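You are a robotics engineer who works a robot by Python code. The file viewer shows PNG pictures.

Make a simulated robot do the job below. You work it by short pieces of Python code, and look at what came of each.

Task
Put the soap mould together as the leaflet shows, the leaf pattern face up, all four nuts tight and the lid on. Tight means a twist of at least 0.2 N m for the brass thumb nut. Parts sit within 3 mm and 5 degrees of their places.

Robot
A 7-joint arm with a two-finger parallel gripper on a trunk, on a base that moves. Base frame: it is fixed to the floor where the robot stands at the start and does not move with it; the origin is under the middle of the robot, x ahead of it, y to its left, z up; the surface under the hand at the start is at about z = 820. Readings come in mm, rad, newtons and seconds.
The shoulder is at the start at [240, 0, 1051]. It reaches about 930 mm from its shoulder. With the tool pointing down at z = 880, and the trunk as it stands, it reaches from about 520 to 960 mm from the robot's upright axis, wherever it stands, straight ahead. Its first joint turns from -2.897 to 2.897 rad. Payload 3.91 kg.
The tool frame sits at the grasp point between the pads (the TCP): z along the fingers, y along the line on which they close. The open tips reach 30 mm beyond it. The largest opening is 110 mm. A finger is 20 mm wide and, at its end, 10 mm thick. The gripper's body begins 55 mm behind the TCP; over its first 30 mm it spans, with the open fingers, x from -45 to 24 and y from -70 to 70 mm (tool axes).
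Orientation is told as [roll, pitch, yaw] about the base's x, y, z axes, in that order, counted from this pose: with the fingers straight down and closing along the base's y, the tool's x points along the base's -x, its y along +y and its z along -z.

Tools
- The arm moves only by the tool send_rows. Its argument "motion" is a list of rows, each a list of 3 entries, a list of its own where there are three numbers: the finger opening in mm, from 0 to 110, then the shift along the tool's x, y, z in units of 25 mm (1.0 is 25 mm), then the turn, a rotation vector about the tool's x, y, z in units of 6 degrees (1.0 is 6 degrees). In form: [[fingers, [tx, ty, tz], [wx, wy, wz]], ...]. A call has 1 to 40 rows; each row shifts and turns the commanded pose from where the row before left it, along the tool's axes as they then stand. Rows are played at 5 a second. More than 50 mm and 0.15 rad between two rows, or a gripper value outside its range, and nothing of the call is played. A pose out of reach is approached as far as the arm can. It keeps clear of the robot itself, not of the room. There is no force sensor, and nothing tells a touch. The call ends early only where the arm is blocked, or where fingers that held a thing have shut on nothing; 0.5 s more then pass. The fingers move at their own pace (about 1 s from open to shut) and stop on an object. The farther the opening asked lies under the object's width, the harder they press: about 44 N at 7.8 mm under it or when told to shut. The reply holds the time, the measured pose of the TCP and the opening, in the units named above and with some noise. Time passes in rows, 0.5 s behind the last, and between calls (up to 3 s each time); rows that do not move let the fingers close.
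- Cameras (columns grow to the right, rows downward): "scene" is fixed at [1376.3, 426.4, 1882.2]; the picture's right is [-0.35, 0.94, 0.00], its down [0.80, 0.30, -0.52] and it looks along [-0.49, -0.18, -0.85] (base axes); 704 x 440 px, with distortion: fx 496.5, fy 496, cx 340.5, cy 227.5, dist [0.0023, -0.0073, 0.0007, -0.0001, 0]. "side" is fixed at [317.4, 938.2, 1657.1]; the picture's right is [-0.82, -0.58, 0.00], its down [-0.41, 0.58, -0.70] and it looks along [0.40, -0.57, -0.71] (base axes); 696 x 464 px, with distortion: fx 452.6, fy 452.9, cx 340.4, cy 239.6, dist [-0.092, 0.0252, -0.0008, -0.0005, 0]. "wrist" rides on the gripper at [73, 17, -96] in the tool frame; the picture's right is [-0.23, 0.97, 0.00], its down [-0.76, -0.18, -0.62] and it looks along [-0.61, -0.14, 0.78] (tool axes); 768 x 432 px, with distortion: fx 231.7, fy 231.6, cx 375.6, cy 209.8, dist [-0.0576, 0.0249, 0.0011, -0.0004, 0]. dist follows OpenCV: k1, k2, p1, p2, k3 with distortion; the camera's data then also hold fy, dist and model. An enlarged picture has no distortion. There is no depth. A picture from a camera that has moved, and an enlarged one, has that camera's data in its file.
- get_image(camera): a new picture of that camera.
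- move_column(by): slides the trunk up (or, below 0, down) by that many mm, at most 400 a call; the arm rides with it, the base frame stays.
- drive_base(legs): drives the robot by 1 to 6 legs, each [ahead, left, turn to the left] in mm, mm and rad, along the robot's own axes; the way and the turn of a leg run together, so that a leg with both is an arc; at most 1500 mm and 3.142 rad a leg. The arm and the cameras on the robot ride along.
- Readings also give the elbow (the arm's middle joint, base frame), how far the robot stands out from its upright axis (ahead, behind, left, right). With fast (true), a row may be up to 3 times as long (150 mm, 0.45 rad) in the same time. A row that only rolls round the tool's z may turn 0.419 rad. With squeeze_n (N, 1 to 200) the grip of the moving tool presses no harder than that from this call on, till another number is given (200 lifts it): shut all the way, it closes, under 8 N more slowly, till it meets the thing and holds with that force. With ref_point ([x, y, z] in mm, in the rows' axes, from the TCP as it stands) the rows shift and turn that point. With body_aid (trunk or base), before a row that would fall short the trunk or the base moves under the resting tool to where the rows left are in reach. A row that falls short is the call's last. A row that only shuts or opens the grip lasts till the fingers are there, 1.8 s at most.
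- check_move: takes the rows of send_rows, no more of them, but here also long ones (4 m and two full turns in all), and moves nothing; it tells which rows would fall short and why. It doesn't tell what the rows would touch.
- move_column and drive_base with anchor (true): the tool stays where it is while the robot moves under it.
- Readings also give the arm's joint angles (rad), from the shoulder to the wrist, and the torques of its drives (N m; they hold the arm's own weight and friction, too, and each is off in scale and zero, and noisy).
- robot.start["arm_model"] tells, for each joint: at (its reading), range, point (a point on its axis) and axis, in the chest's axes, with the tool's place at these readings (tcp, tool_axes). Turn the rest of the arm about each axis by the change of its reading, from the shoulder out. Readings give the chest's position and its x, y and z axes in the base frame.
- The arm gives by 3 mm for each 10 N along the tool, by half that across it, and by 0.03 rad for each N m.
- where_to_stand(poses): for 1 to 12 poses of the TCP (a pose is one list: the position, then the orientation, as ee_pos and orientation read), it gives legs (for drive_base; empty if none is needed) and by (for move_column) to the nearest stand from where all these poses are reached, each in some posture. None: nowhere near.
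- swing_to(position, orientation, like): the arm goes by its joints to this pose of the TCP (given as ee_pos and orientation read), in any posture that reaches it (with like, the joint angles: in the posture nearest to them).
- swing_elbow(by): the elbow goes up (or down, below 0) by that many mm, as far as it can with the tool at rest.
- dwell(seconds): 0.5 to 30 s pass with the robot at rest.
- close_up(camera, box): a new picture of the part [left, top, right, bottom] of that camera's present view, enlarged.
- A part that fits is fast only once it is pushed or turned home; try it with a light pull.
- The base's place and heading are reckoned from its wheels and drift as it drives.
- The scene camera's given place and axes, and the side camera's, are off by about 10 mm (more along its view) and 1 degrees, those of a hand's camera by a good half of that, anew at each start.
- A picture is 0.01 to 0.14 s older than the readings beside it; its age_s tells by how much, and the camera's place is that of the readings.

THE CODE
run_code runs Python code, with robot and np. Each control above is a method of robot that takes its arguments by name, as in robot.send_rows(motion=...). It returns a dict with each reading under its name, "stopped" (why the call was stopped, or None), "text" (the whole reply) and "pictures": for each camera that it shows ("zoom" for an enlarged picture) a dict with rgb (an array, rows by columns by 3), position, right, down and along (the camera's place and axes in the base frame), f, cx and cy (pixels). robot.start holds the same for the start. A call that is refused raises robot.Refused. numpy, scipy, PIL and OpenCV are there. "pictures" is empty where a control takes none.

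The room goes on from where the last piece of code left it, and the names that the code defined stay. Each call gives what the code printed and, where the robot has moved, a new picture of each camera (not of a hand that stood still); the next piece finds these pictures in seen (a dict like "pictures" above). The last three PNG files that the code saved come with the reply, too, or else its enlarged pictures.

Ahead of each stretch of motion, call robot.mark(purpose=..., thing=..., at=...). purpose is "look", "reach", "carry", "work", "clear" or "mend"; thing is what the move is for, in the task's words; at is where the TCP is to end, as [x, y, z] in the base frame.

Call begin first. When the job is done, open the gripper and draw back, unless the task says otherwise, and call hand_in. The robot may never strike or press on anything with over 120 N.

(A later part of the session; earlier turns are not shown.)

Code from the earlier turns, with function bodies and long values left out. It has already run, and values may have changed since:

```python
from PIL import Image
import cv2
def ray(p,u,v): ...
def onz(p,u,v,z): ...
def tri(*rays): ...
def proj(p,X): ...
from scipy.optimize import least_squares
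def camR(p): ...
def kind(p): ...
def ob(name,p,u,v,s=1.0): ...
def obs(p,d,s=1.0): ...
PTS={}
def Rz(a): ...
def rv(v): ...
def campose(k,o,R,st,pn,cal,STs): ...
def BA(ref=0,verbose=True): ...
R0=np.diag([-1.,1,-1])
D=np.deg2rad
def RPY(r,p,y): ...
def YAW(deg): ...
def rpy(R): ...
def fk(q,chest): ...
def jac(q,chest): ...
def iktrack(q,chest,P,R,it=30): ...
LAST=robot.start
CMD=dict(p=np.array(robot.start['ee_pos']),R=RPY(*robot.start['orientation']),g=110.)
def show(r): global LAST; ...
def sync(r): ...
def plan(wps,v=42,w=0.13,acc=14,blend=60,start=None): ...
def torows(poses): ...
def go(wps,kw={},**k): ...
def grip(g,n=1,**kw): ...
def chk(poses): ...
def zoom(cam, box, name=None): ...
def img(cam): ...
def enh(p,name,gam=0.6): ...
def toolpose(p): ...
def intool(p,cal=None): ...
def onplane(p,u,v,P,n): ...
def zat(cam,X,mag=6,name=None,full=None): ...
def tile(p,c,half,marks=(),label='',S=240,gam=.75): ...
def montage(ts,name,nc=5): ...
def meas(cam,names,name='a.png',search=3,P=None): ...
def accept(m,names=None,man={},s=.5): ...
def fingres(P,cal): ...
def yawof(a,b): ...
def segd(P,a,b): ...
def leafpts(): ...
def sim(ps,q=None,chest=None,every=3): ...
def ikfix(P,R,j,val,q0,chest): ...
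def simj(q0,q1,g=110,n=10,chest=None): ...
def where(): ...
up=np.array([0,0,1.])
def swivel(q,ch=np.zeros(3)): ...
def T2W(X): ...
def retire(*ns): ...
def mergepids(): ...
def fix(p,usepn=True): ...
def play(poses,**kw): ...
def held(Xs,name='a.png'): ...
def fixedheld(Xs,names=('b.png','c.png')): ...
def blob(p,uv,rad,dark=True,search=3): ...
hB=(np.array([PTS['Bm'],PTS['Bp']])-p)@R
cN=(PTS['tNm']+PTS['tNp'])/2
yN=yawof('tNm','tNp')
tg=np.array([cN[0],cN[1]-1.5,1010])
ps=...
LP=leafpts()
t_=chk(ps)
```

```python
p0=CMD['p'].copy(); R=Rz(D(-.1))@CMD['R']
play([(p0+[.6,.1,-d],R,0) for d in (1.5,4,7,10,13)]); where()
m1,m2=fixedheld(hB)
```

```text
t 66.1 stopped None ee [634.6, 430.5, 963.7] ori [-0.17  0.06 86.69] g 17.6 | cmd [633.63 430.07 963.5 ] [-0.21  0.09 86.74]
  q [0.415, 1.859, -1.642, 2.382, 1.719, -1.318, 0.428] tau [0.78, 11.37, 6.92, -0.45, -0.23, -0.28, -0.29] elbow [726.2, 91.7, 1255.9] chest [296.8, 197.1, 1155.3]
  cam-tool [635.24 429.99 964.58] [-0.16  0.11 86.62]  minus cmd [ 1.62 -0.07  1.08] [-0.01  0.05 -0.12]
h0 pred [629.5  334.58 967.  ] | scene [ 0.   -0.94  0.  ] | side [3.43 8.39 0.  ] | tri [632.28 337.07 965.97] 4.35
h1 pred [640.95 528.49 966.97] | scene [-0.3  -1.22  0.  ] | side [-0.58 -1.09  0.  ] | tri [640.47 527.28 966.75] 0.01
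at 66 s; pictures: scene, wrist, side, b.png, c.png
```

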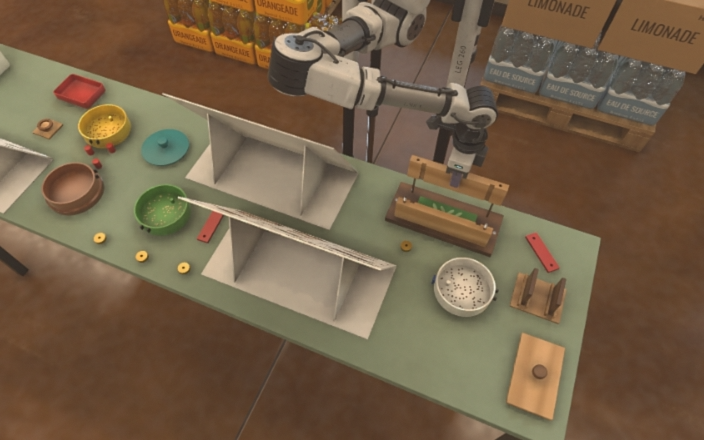

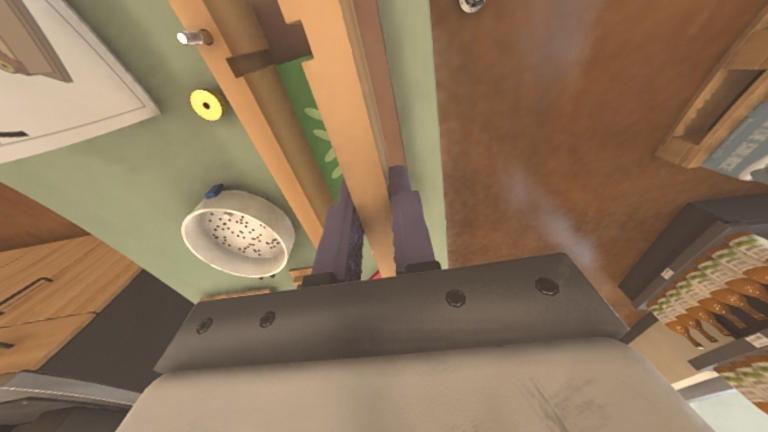

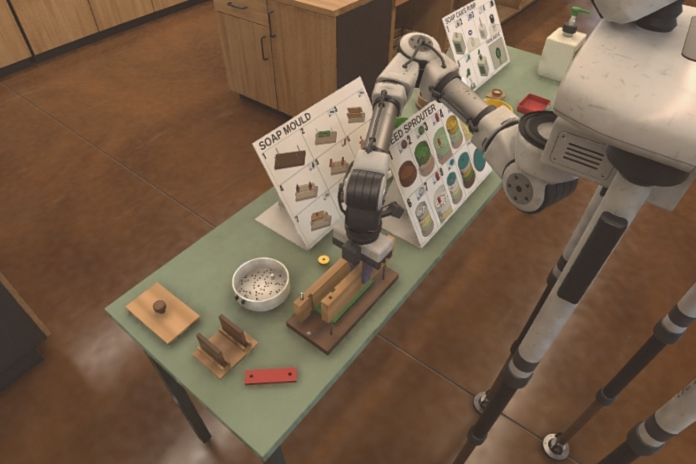

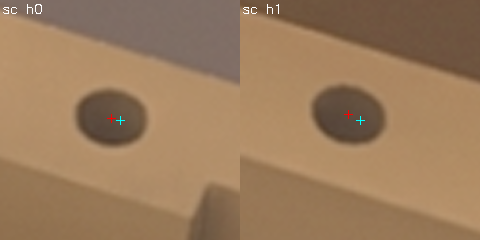

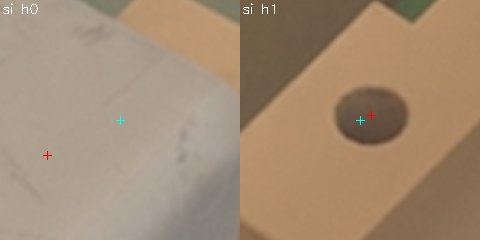

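```python
p0=CMD['p'].copy()
go([(p0+[-.8,.3,-20],None,0),(p0+[-.9,.4,-70],None,0)],v=13,acc=6); where()
zs=zat('side',cN+[30,0,-20],mag=4,name='a.png')
eS=zat('side',[812,690,865],name='b.png'); eC=zat('scene',[812,690,865],name='c.png')
def big(p,name,box=None,k=2,gam=.7,marks=()):
    im=(255*(p['rgb']/255.)**gam).astype(np.uint8); l,t=0,0
    if box: l,t,r_,b=box; im=im[t:b,l:r_]
    im=cv2.warpAffine(im,np.array([[k,0,0],[0,k,0.]]),(im.shape[1]*k,im.shape[0]*k),flags=cv2.INTER_CUBIC)
    for u,v in marks: cv2.drawMarker(im,(int(round((u-l)*k)),int(round((v-t)*k))),(0,255,255),cv2.MARKER_CROSS,9,1)
    Image.fromarray(im).save(name)
    q=dict(p);q['rgb']=im;q['f']=p['f']*k;q['cx']=(p['cx']-l)*k;q['cy']=(p['cy']-t)*k; return q
eS2=big(eS,'b.png',[180,80,520,400],3); eC2=big(eC,'c.png',[190,70,520,370],3)
```

```text
t 67.9 stopped None ee [634.3, 430.1, 895.2] ori [-0.17  0.17 86.69] g 17.6 | cmd [632.73 430.47 893.5 ] [-0.21  0.09 86.74]
  q [0.358, 1.77, -1.84, 2.368, 1.517, -1.244, 0.483] tau [0.39, 11.15, 5.8, 0.6, -0.53, 0.0, -0.32] elbow [742.8, 105.0, 1216.5] chest [296.7, 197.0, 1155.9]
  cam-tool [632.53 430.33 894.16] [-0.14  0.04 86.7 ]  minus cmd [-0.2  -0.14  0.66] [ 0.05  0.06 -0.04]
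at 68 s; pictures: scene, wrist, side, a.png, b.png, c.png
```

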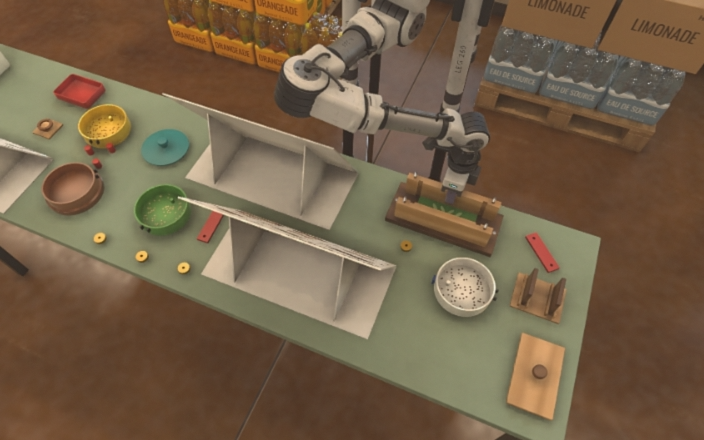

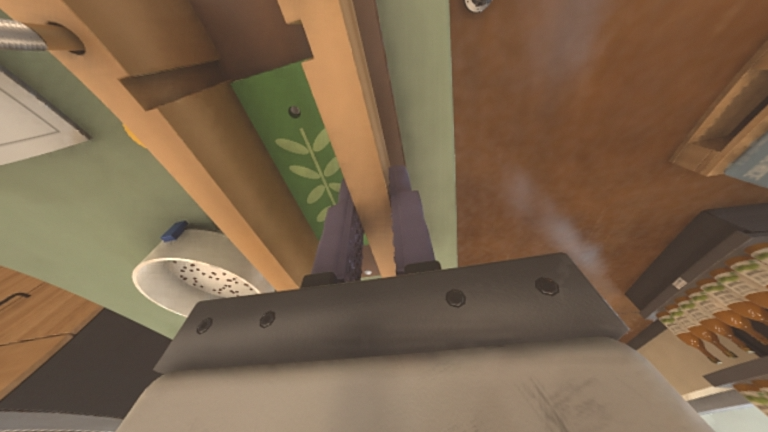

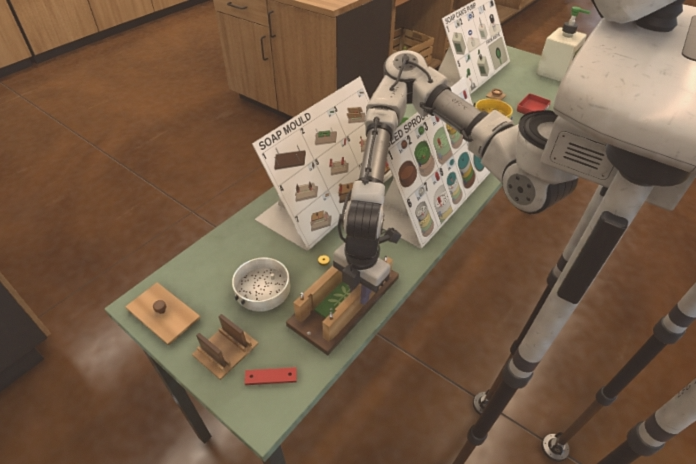

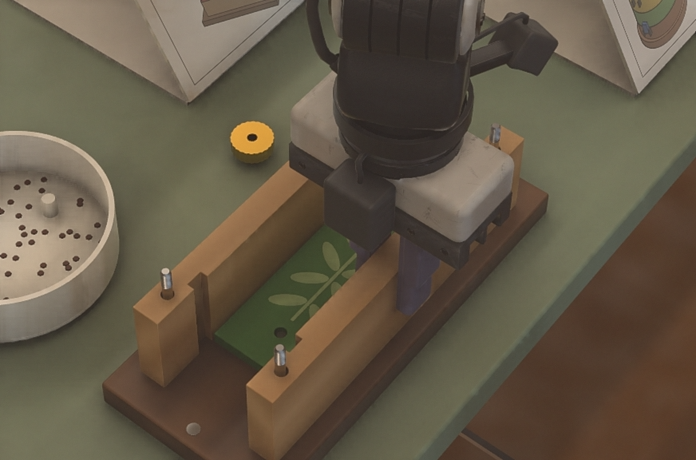

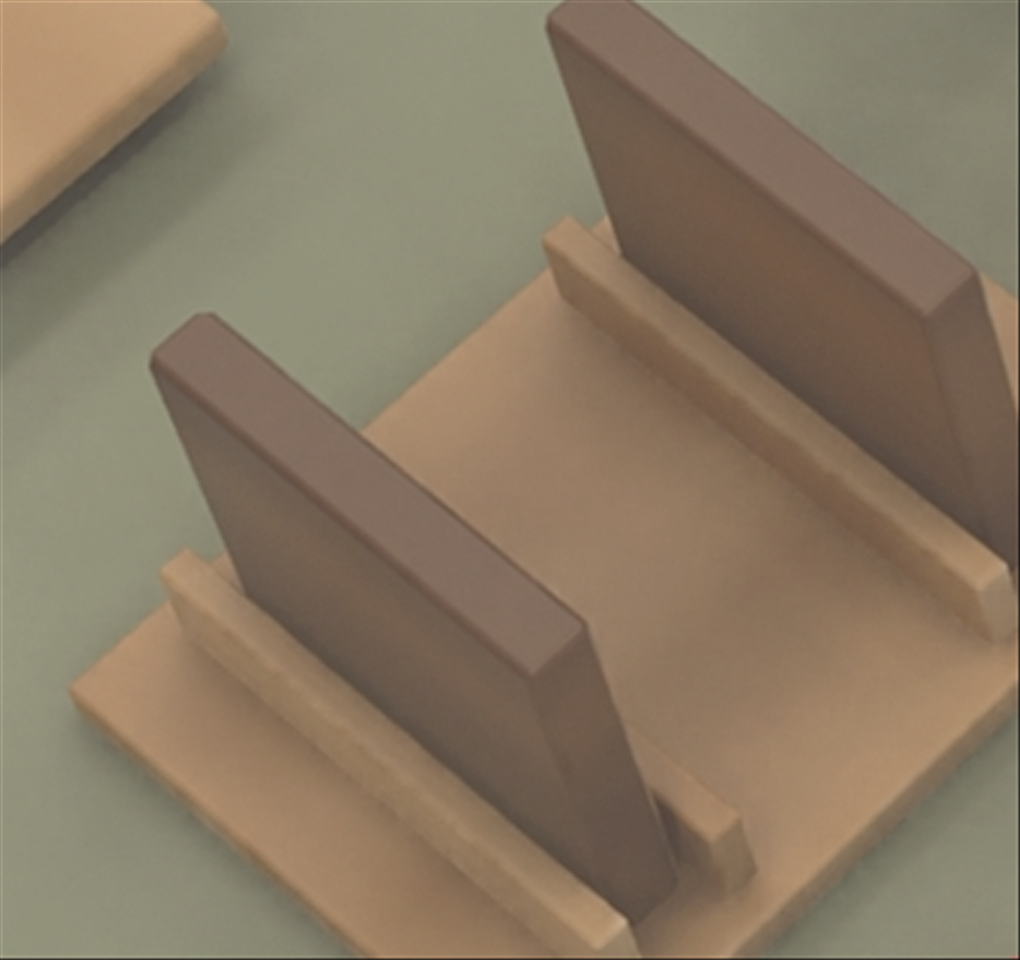

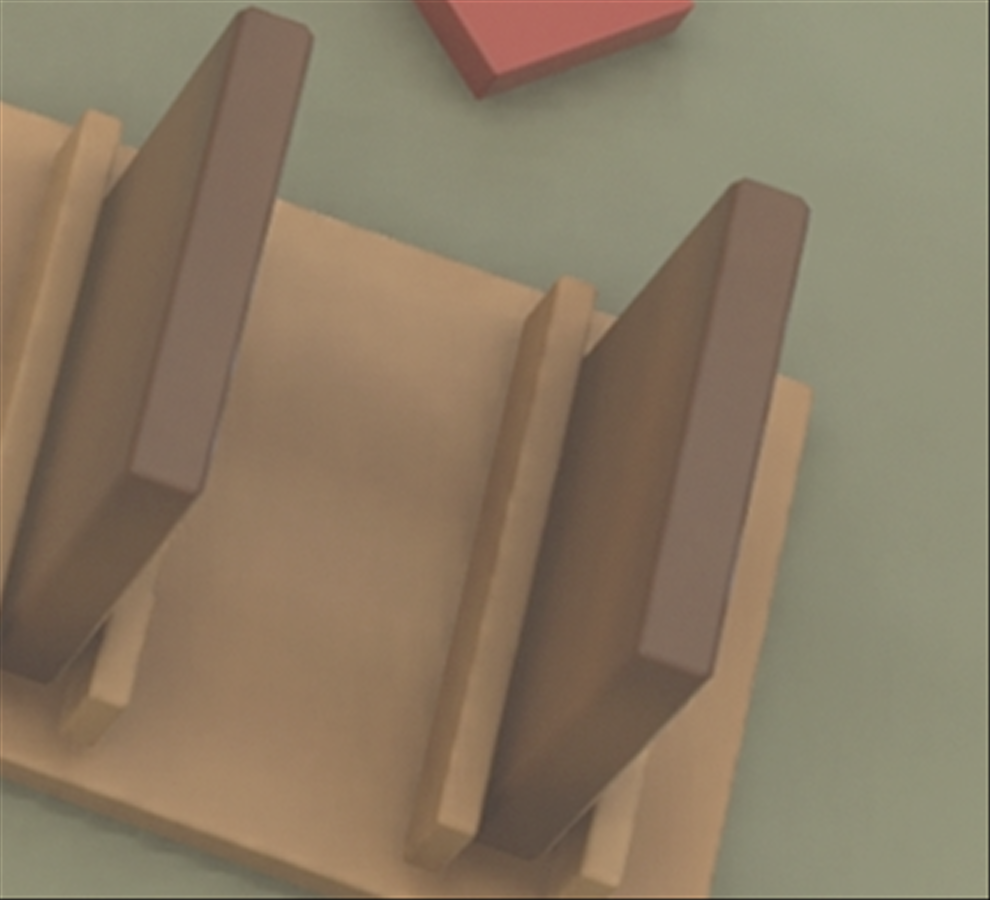

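```python
S=fix(eS2);C=fix(eC2)
E1=np.array([tri(ray(S,*a),ray(C,*b))[0] for a,b in [((980,269),(241,3)),((928,320),(316,30)),((544,22),(200,494)),((598,-24),(130,469))]])
E2=np.array([tri(ray(S,*a),ray(C,*b))[0] for a,b in [((588,622),(735,176)),((532,677),(812,202)),((147,360),(712,677)),((207,308),(638,651))]])
for E in (E1,E2): print(E,E.mean(0),np.linalg.norm(E-np.roll(E,1,0),axis=1)); d=E[2]+E[3]-E[0]-E[1]; print(np.rad2deg(np.arctan2(d[1],d[0])))
print('bottom',onplane(S,634,922,E2[1],(1,0,0)),onplane(C,535,860,E2[2],(1,0,0)))
ex=np.array([np.sin(D(yN)),-np.cos(D(yN)),0]); ey=np.array([np.cos(D(yN)),np.sin(D(yN)),0]); MC=np.mean([PTS[k] for k in('tNm','tNp','tFm','tFp')],0); MC[2]=0
def M(x,y,z): return MC+ex*x+ey*y+up*z
def toM(P): return (np.array(P)-MC)@np.stack([ex,ey,up],1)
gS=big(zat('side',M(0,85,897)),'a.png',[200,100,500,360],3); gC=big(zat('scene',M(0,85,897)),'b.png',[230,100,480,340],3); gC2=big(zat('scene',M(0,-85,897)),'c.png',[230,100,480,340],3)
```

```text
[[772.33 648.59 884.61]
 [772.71 657.48 884.45]
 [839.76 653.65 884.47]
 [839.28 645.24 884.52]] [806.02 651.24 884.51] [67.04  8.9  67.17  8.43]
-3.072113283237705
[[776.1  708.39 884.7 ]
 [776.37 717.28 884.66]
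 [843.21 713.72 884.52]
 [842.78 704.98 884.63]] [809.62 711.09 884.63] [66.76  8.9  66.93  8.75]
-2.984096662270976
bottom [776.37 716.01 826.35] [843.21 713.34 825.91]
at 68 s; pictures: a.png, b.png, c.png
```

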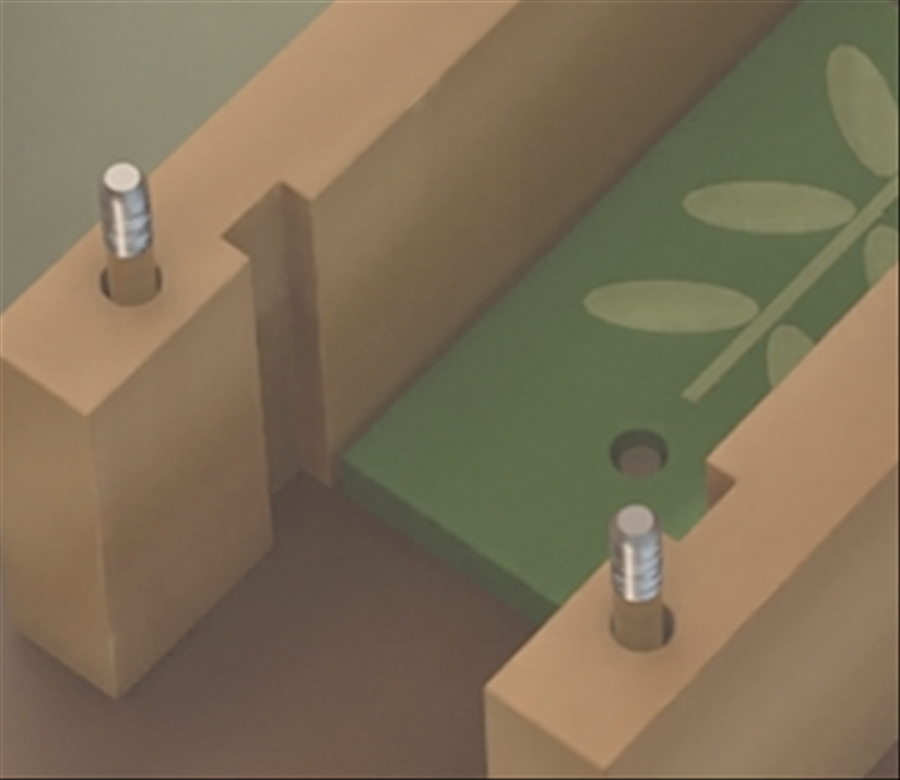

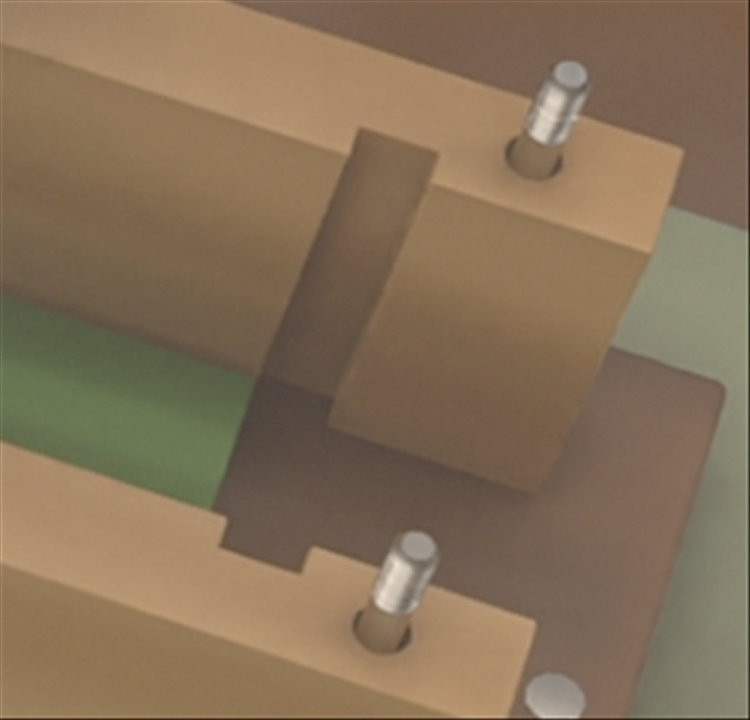

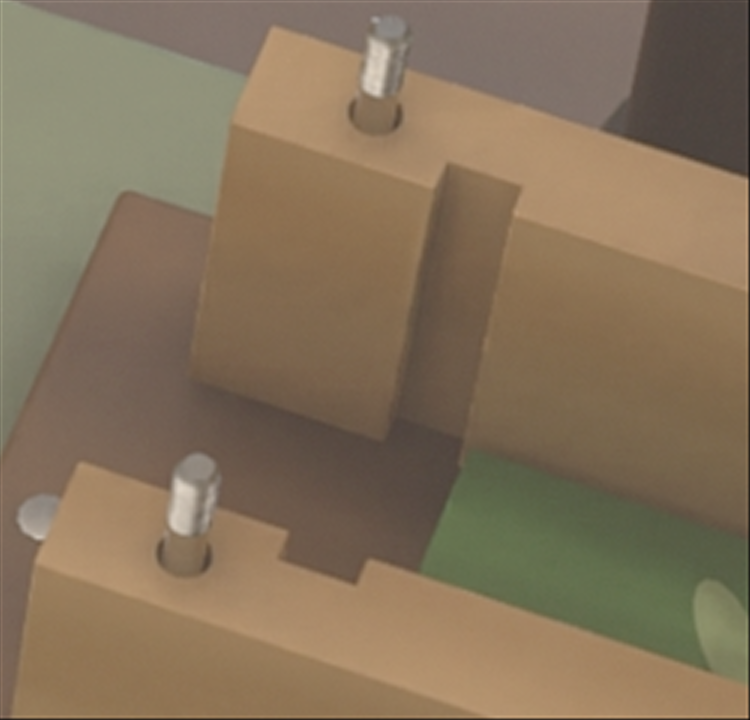

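```python
S=fix(gS);C=fix(gC);C2=fix(gC2)
for a,b in [((281,181),(219,547)),((222,235),(301,574)),((311,201),(228,516)),((250,258),(311,545)),((736,481),(359,127)),((707,459),(350,155)),((486,689),(651,252)),((88,414),(535,622))]:
    X,e=tri(ray(S,*a),ray(C,*b)); print(toM(X),round(e[0],2))
print('m end',[toM(onz(C2,*uv,897)) for uv in [(448,162),(522,185),(278,560),(358,585)]])
print('p end',[toM(onz(C,*uv,897)) for uv in [(359,127),(438,153),(219,547),(301,574)]])
e1=E1.mean(0);e2=E2.mean(0)
robot.mark(purpose="clear",thing="second side wall",at=[633,430,985])
play([(CMD['p']+up*.5,CMD['R'],38)]*2)
robot.mark(purpose="reach",thing="end plate",at=[float(e1[0]),float(e1[1]),890.])
ps=plan([((634,433,995),YAW(86.7),38),((e1[0],e1[1],1000),YAW(-3),34),((e1[0],e1[1],940),None,32)],v=42,w=.14,blend=45); sim(ps,every=4)
play(ps); where(); print(swivel(LAST['joint angles']))
eW=zat('wrist',e1,mag=4); eW2=big(eW,'a.png',None,2,marks=proj(fix(eW),np.vstack([E1,E2])))
```

```text
[ 34.97  74.86 897.31] 0.13
[ 35.05  85.54 897.58] 0.16
[ 30.08  74.79 897.39] 0.0
[ 30.24  85.74 897.36] 0.01
[-35.54  74.72 897.49] 0.01
[-30.86  74.61 897.46] 0.22
[-31.07 114.88 897.25] 0.07
[ 30.3  114.84 897.2 ] 0.18
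m end [array([-35.9 , -85.33, 897.  ]), array([-36.06, -74.85, 897.  ]), array([ 34.99, -85.2 , 897.  ]), array([ 34.7 , -74.18, 897.  ])]
p end [array([-35.9 ,  74.75, 897.  ]), array([-35.85,  85.39, 897.  ]), array([ 34.83,  74.98, 897.  ]), array([ 34.75,  85.71, 897.  ])]
t 68.9 stopped None ee [633.8, 430.4, 894.7] ori [-0.11  0.17 86.69] g 37.7 | cmd [632.73 430.47 894.  ] [-0.21  0.09 86.74]
  q [0.361, 1.768, -1.841, 2.368, 1.515, -1.243, 0.48] tau [0.41, 11.88, 6.63, 1.55, -0.1, -0.19, -0.27] elbow [739.7, 103.9, 1214.6] chest [296.8, 197.0, 1155.7]
0 [633. 431. 902.] [ 0.36  1.78 -1.82  2.37  1.54 -1.25  0.48] err 0.000 elb [ 741.  106. 1221.] clear up 79 fore 64 wr 218 hand 160
4 [656. 461. 996.] [ 0.35  1.9  -1.59  2.25  1.82 -1.35  0.56] err 0.000 elb [ 730.  114. 1271.] clear up 126 fore 124 wr 257 hand 210
8 [714. 534. 997.] [ 0.15  1.91 -1.68  1.94  1.85 -1.35  0.95] err 0.000 elb [ 739.  180. 1272.] clear up 125 fore 133 wr 267 hand 215
12 [771. 607. 999.] [-0.06  1.89 -1.77  1.58  1.9  -1.38  1.31] err 0.000 elb [ 738.  252. 1263.] clear up 133 fore 143 wr 283 hand 226
16 [806. 651. 948.] [-0.21  1.8  -1.88  1.32  1.87 -1.34  1.52] err 0.000 elb [ 735.  304. 1226.] clear up 132 fore 142 wr 289 hand 234
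17 [806. 651. 940.] [-0.21  1.79 -1.89  1.32  1.87 -1.33  1.52] err 0.000 elb [ 736.  305. 1222.] clear up 129 fore 140 wr 287 hand 232
t 73.2 stopped None ee [807.9, 651.0, 939.8] ori [-0.06  0.11 -2.98] g 31.6 | cmd [806.02 651.24 940.  ] [ 0.  0. -3.]
  q [-0.197, 1.74, -1.824, 1.314, 1.805, -1.375, 1.522] tau [0.31, 19.06, 7.97, -0.68, -0.11, -0.21, -0.28] elbow [737.2, 300.8, 1209.5] chest [296.8, 197.1, 1155.8]
  cam-tool [807.25 650.43 939.25] [-0.1   0.12 -2.91]  minus cmd [ 1.23 -0.81 -0.75] [-0.09  0.12  0.09]
72.64028714777997
at 73 s; pictures: scene, wrist, side, a.png
```

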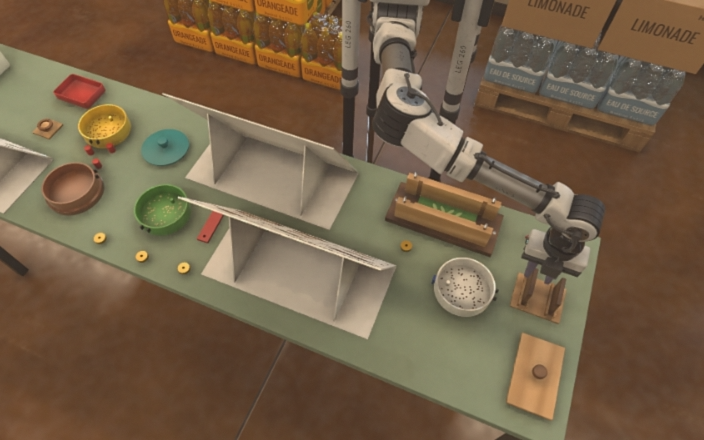

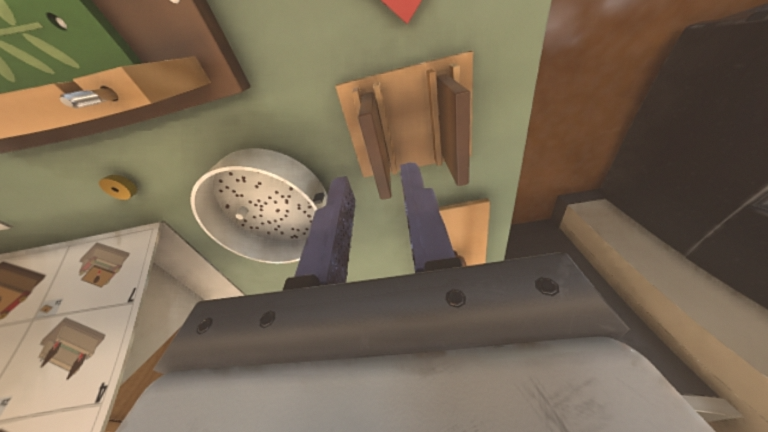

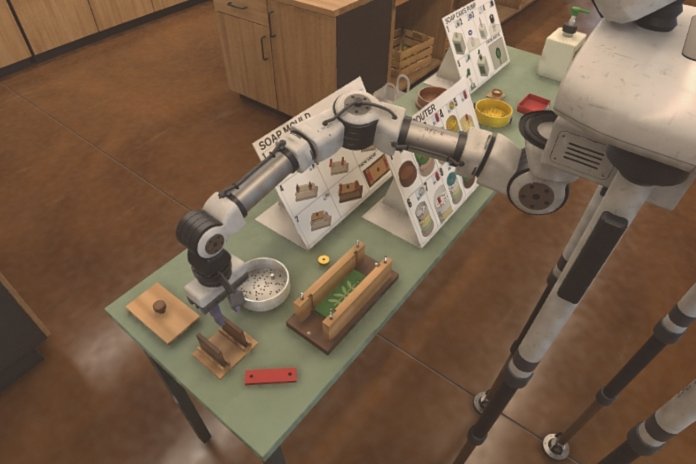

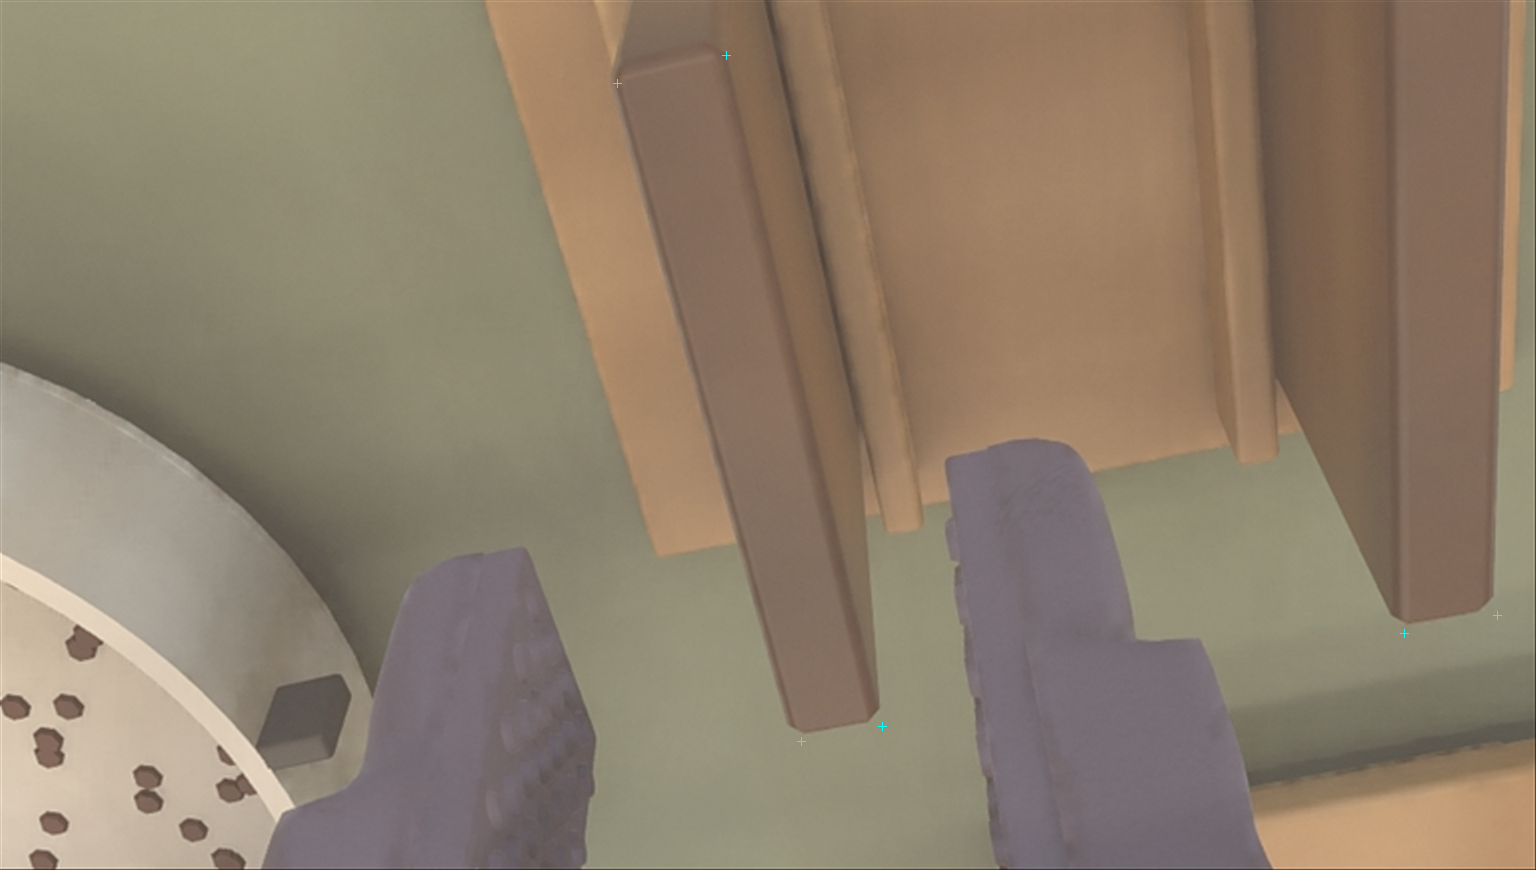

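```python
mw=meas('wrist',['n0','tFp'],'a.png')
go([(CMD['p']+[-1.8,.4,-50],None,32)],v=22,acc=10); grip(0); p,R=where()
def boxpts(c,R,h):
    return np.array([c+R@(np.array(s)*h) for s in [(-1,-1,1),(-1,1,1),(1,1,1),(1,-1,1),(-1,-1,-1),(-1,1,-1),(1,1,-1),(1,-1,-1)]])
def view(cam,X,pts,name,mag=6,half=130,k=3):
    z=zat(cam,X,mag=mag); f=fix(z); c=proj(f,X)[0].astype(int); H,W=z['rgb'].shape[:2]
    return fix(big(z,name,[max(0,c[0]-half),max(0,c[1]-half),min(W,c[0]+half),min(H,c[1]+half)],k,marks=proj(f,pts) if len(pts) else ()))
Pc=boxpts(e1-up*29.3,Rz(D(-3)),np.array([33.9,4.5,29.3])); hE=(Pc-p)@R; print(hE)
vs=view('side',e1-up*20,Pc,'b.png'); vc=view('scene',e1-up*20,Pc,'c.png')
```

```text
t 74.6 stopped None ee [806.4, 651.3, 889.9] ori [-0.06  0.11 -2.98] g 31.6 | cmd [804.22 651.64 890.  ] [ 0.  0. -3.]
  q [-0.211, 1.672, -1.874, 1.307, 1.754, -1.311, 1.532] tau [0.67, 19.35, 7.88, -0.06, -0.15, -0.14, -0.24] elbow [740.7, 309.2, 1180.4] chest [297.1, 197.2, 1157.7]
t 75.5 stopped None ee [806.4, 651.4, 890.0] ori [-0.06  0.11 -2.98] g 8.4 | cmd [804.22 651.64 890.  ] [ 0.  0. -3.]
  q [-0.211, 1.672, -1.874, 1.307, 1.754, -1.311, 1.534] tau [0.53, 18.91, 7.66, -0.03, -0.11, -0.18, -0.26] elbow [740.7, 309.2, 1180.4] chest [297.0, 197.2, 1157.7]
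  cam-tool [804.85 650.79 889.15] [-0.14  0.2  -3.06]  minus cmd [ 0.63 -0.85 -0.85] [-0.13  0.21 -0.06]
[[ 32.74  -4.01   4.77]
 [ 32.75   4.99   4.75]
 [-35.05   5.07   4.51]
 [-35.06  -3.93   4.53]
 [ 32.53  -3.87  63.37]
 [ 32.54   5.13  63.35]
 [-35.26   5.21  63.11]
 [-35.27  -3.79  63.13]]
at 76 s; pictures: scene, wrist, side, a.png, b.png, c.png
```

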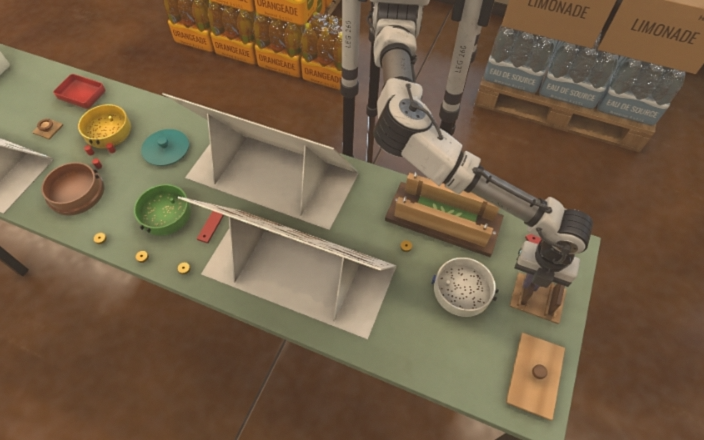

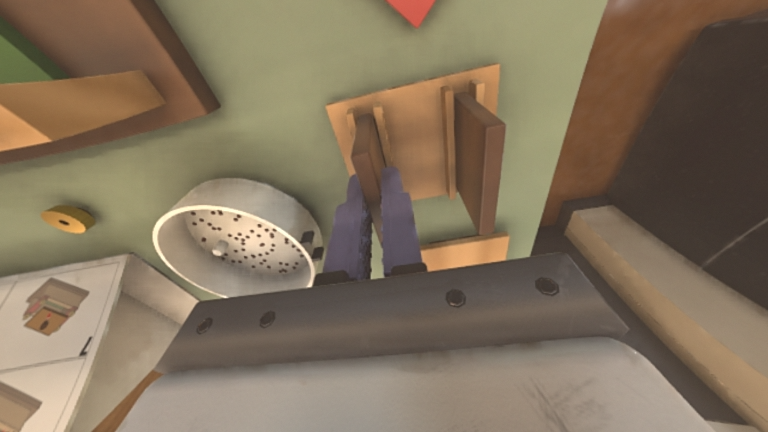

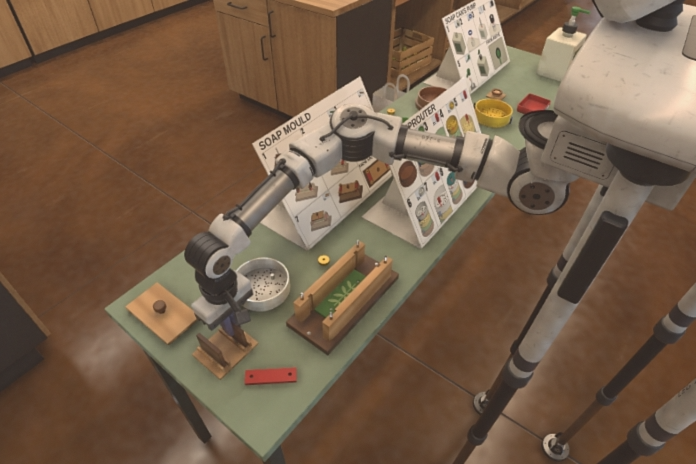

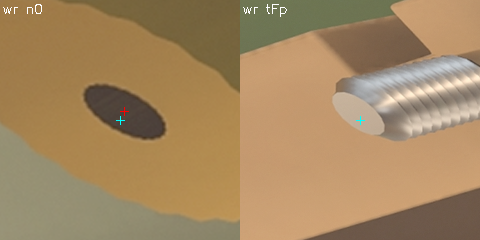

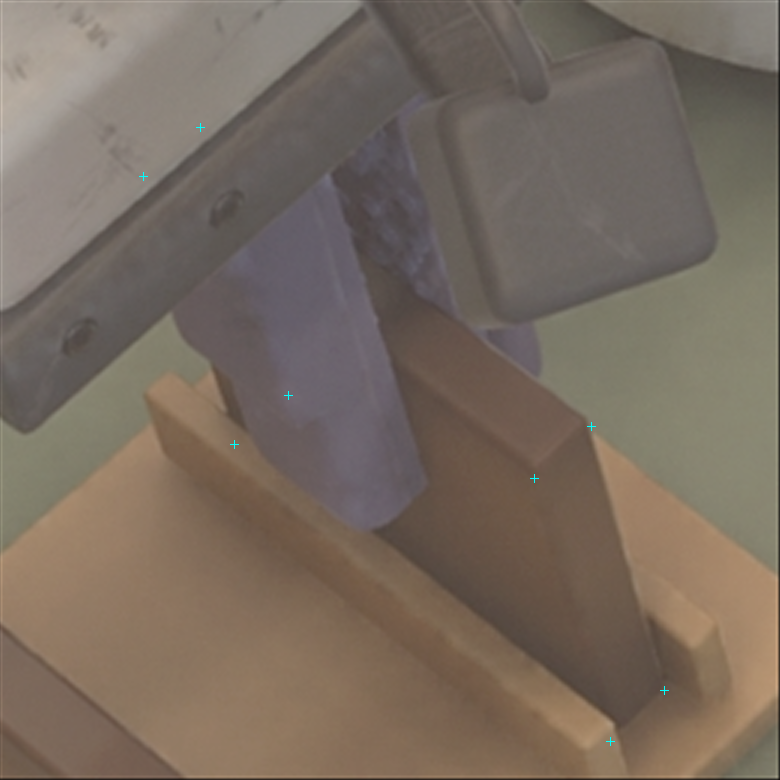

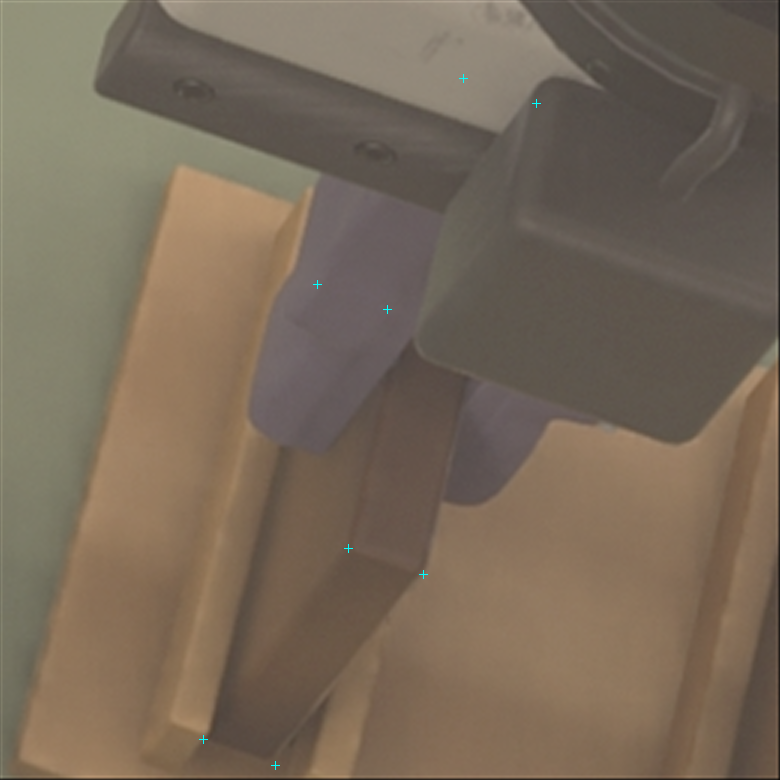

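```python
accept(mw,['n0'],dict(tFp=(358.5,113.5)))
hE=boxpts(np.array([0,0,34.]),R0,np.array([33.7,4.5,29.2]))
tg=M(-.4,-80.1,967)+[-.8,.6,0]
robot.mark(purpose="carry",thing="end plate",at=[float(tg[0]),float(tg[1]),902.])
go([(CMD['p']+up*115,None,0),((tg[0],tg[1],1010),YAW(yN-90),0),(tg,None,0)],v=40,acc=11,blend=55); where(); print(swivel(LAST['joint angles']))
def grooves(s): return np.array([M(x,s*y,897.4) for x in(-35.6,35) for y in (74.75,85.45)])
def looks(s):
    P=np.vstack([T2W(hE),grooves(s)]); c=M(0,s*80,915)
    return view('wrist',T2W([33,0,55]),P,'a.png',mag=5,half=215,k=2),view('side',c,P,'b.png',half=150),view('scene',c,P,'c.png')
vw,vs,vc=looks(-1)
```

```text
t 79.0 stopped None ee [667.8, 348.6, 968.0] ori [ 0.06 -0.11 -3.38] g 8.4 | cmd [667.3 349.3 967. ] [ 0.    0.   -3.33]
  q [0.721, 1.859, -1.62, 2.447, 1.721, -1.319, 1.766] tau [0.8, 10.37, 6.12, 0.2, -0.16, -0.08, -0.29] elbow [679.4, -0.7, 1255.6] chest [296.9, 197.7, 1156.5]
  cam-tool [667.55 347.56 968.  ] [-0.03  0.06 -3.47]  minus cmd [ 0.25 -1.75  1.  ] [-0.02  0.06 -0.14]
73.52087612460785
at 79 s; pictures: scene, wrist, side, a.png, b.png, c.png
```

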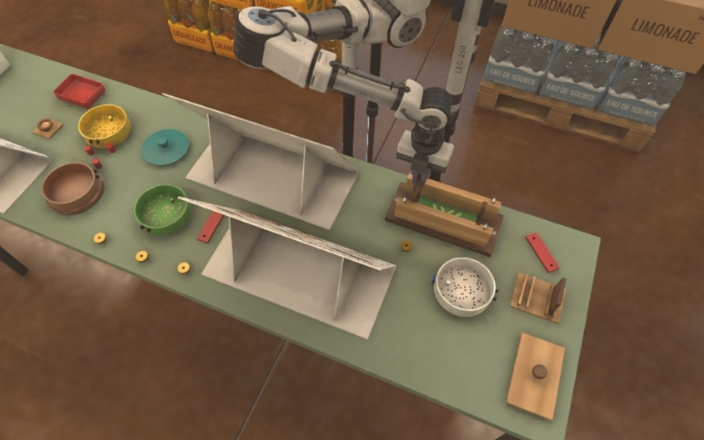

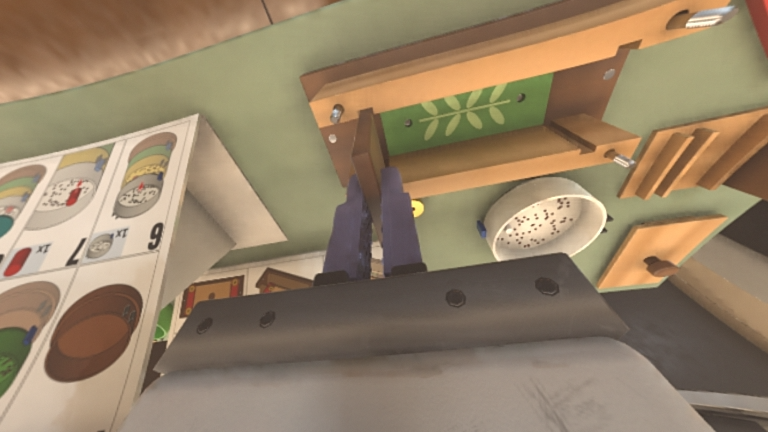

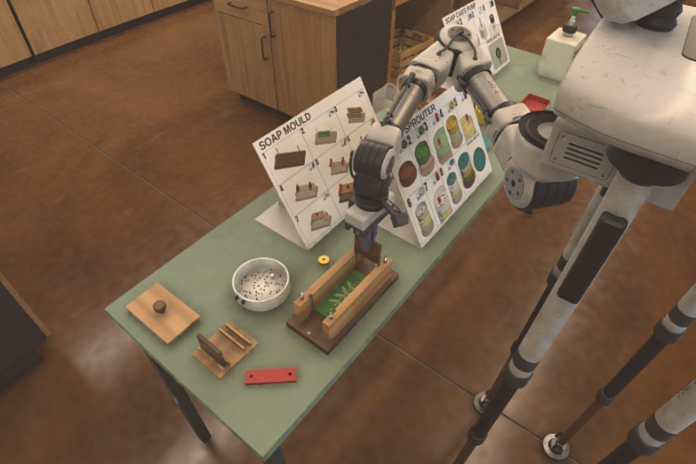

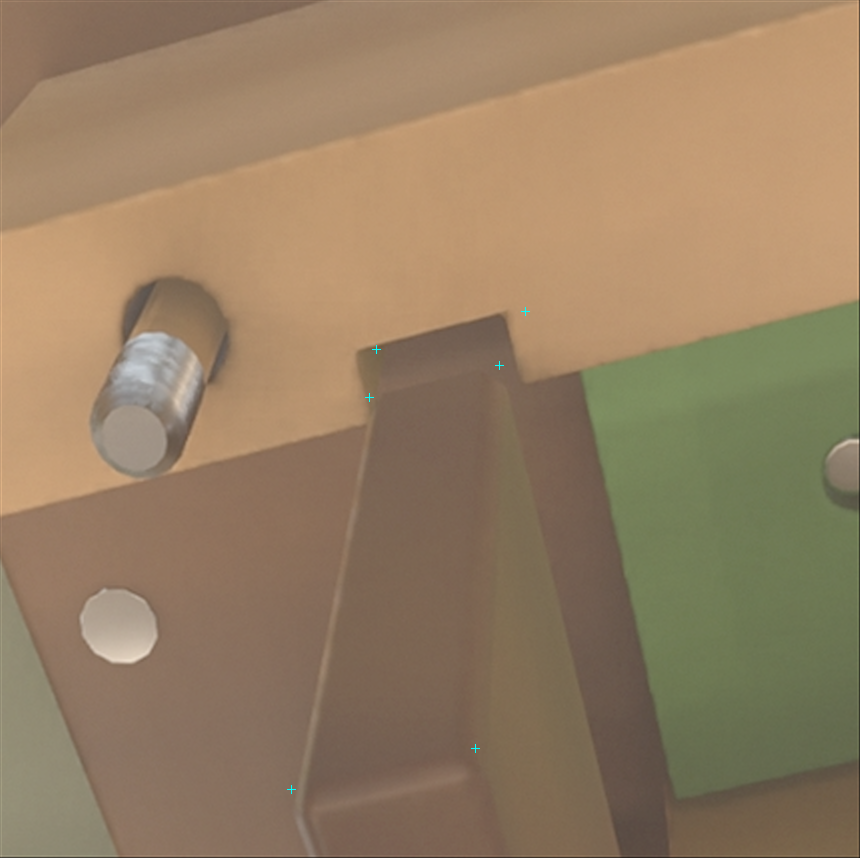

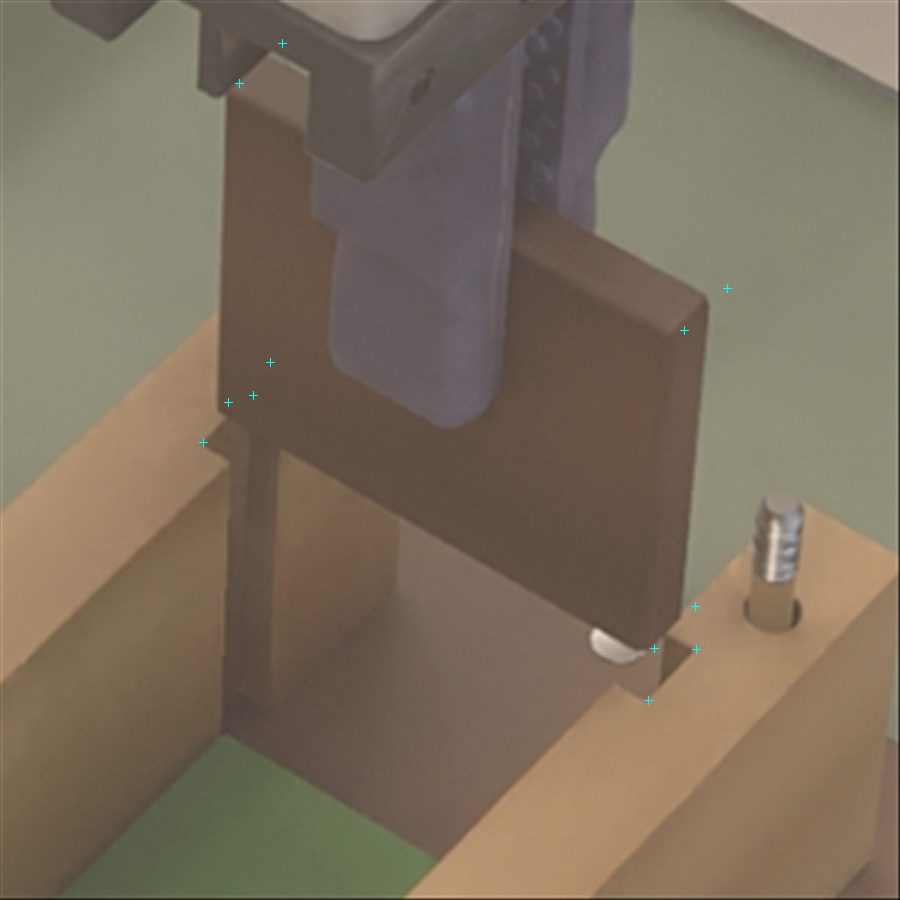

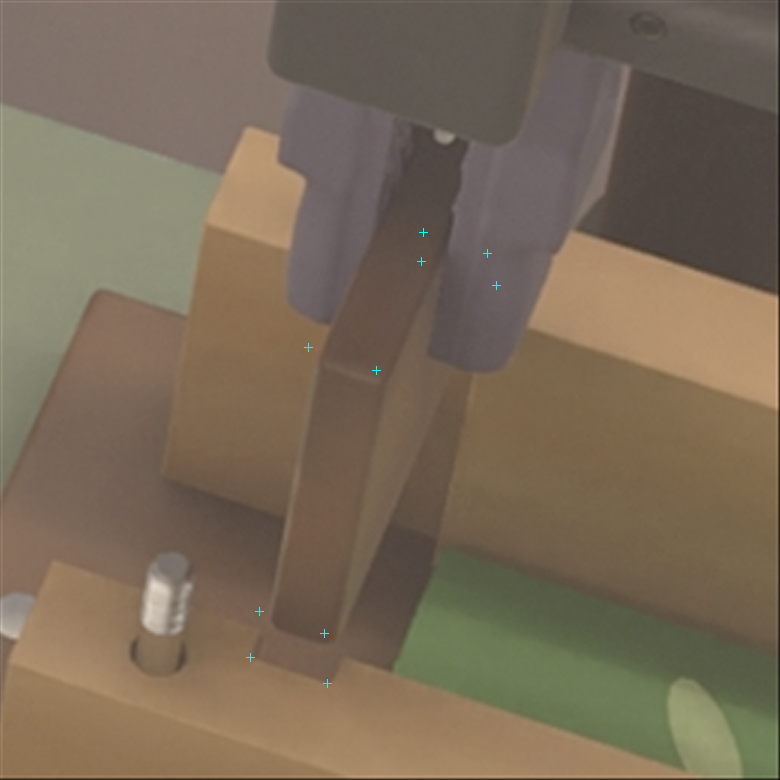

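```python
def fitshift(W,obsl,rot=False):
    c=W.mean(0)
    def f(x):
        X=(W-c)@rv(x[3:]/1000).T+c+x[:3]
        return np.r_[np.concatenate([proj(v,X[i])[0]-uv for v,i,uv in obsl])/2,x[3:]/(20 if rot else 3)]
    s=least_squares(f,np.zeros(6)); x=s.x; print('shift',x,'rms',np.sqrt((s.fun[:-3]**2).mean())*2); return (W-c)@rv(x[3:]/1000).T+c+x[:3]
W=T2W(hE)
def auto(v,W,uvs): 
    P=proj(v,W); return [(v,int(np.argmin(np.linalg.norm(P-uv,axis=1))),np.array(uv,float)) for uv in uvs]
Wf=fitshift(W,auto(vs,W,[(668,339),(710,298),(228,92),(217,412),(640,655),(680,615)])+auto(vc,W,[(322,358),(389,381),(271,622),(337,645)]))
print(toM(Wf),toM(Wf).mean(0))
print([toM(onz(vc,*uv,897.4)) for uv in [(252,658),(332,684)]],[toM(onz(vs,*uv,897.4)) for uv in [(697,649),(648,700),(203,442)]],[toM(onz(vw,*uv,897.4)) for uv in [(356,351),(505,313)]])
```

```text
shift [ 0.8   1.98 -0.42 -0.01  0.55 -1.06] rms 1.350766635578988
[[-33.91 -83.64 962.84]
 [-33.88 -74.64 962.83]
 [ 33.52 -74.87 962.72]
 [ 33.49 -83.87 962.73]
 [-34.   -83.67 904.44]
 [-33.97 -74.67 904.43]
 [ 33.43 -74.9  904.32]
 [ 33.4  -83.9  904.33]] [ -0.24 -79.27 933.58]
[array([ 35.06, -85.2 , 897.4 ]), array([ 34.93, -74.14, 897.4 ])] [array([-35.64, -85.55, 897.4 ]), array([-35.68, -74.71, 897.4 ]), array([ 34.98, -74.74, 897.4 ])] [array([-35.77, -86.83, 897.4 ]), array([-35.77, -76.13, 897.4 ])]
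at 79 s; pictures: none, as the robot has not moved
```

```python
p0=CMD['p'].copy(); R=Rz(D(.3))@CMD['R']
play([(p0+[-.1,-.6,-d],R,0) for d in (2.5,5,8,11,14)]); where()
vw,vs,vc=looks(-1)
```

```text
t 80.5 stopped None ee [668.8, 347.8, 952.9] ori [ 0.06 -0.11 -3.38] g 8.4 | cmd [667.2 348.7 953. ] [ 0.    0.   -3.03]
  q [0.71, 1.84, -1.662, 2.449, 1.676, -1.306, 1.777] tau [0.06, 11.03, 6.22, 0.25, -0.16, -0.19, -0.23] elbow [682.8, 0.2, 1246.8] chest [296.9, 197.7, 1156.5]
  cam-tool [667.13 348.23 953.1 ] [ 0.09  0.03 -3.41]  minus cmd [-0.07 -0.47  0.1 ] [ 0.09  0.03 -0.38]
at 81 s; pictures: scene, wrist, side, a.png, b.png, c.png
```

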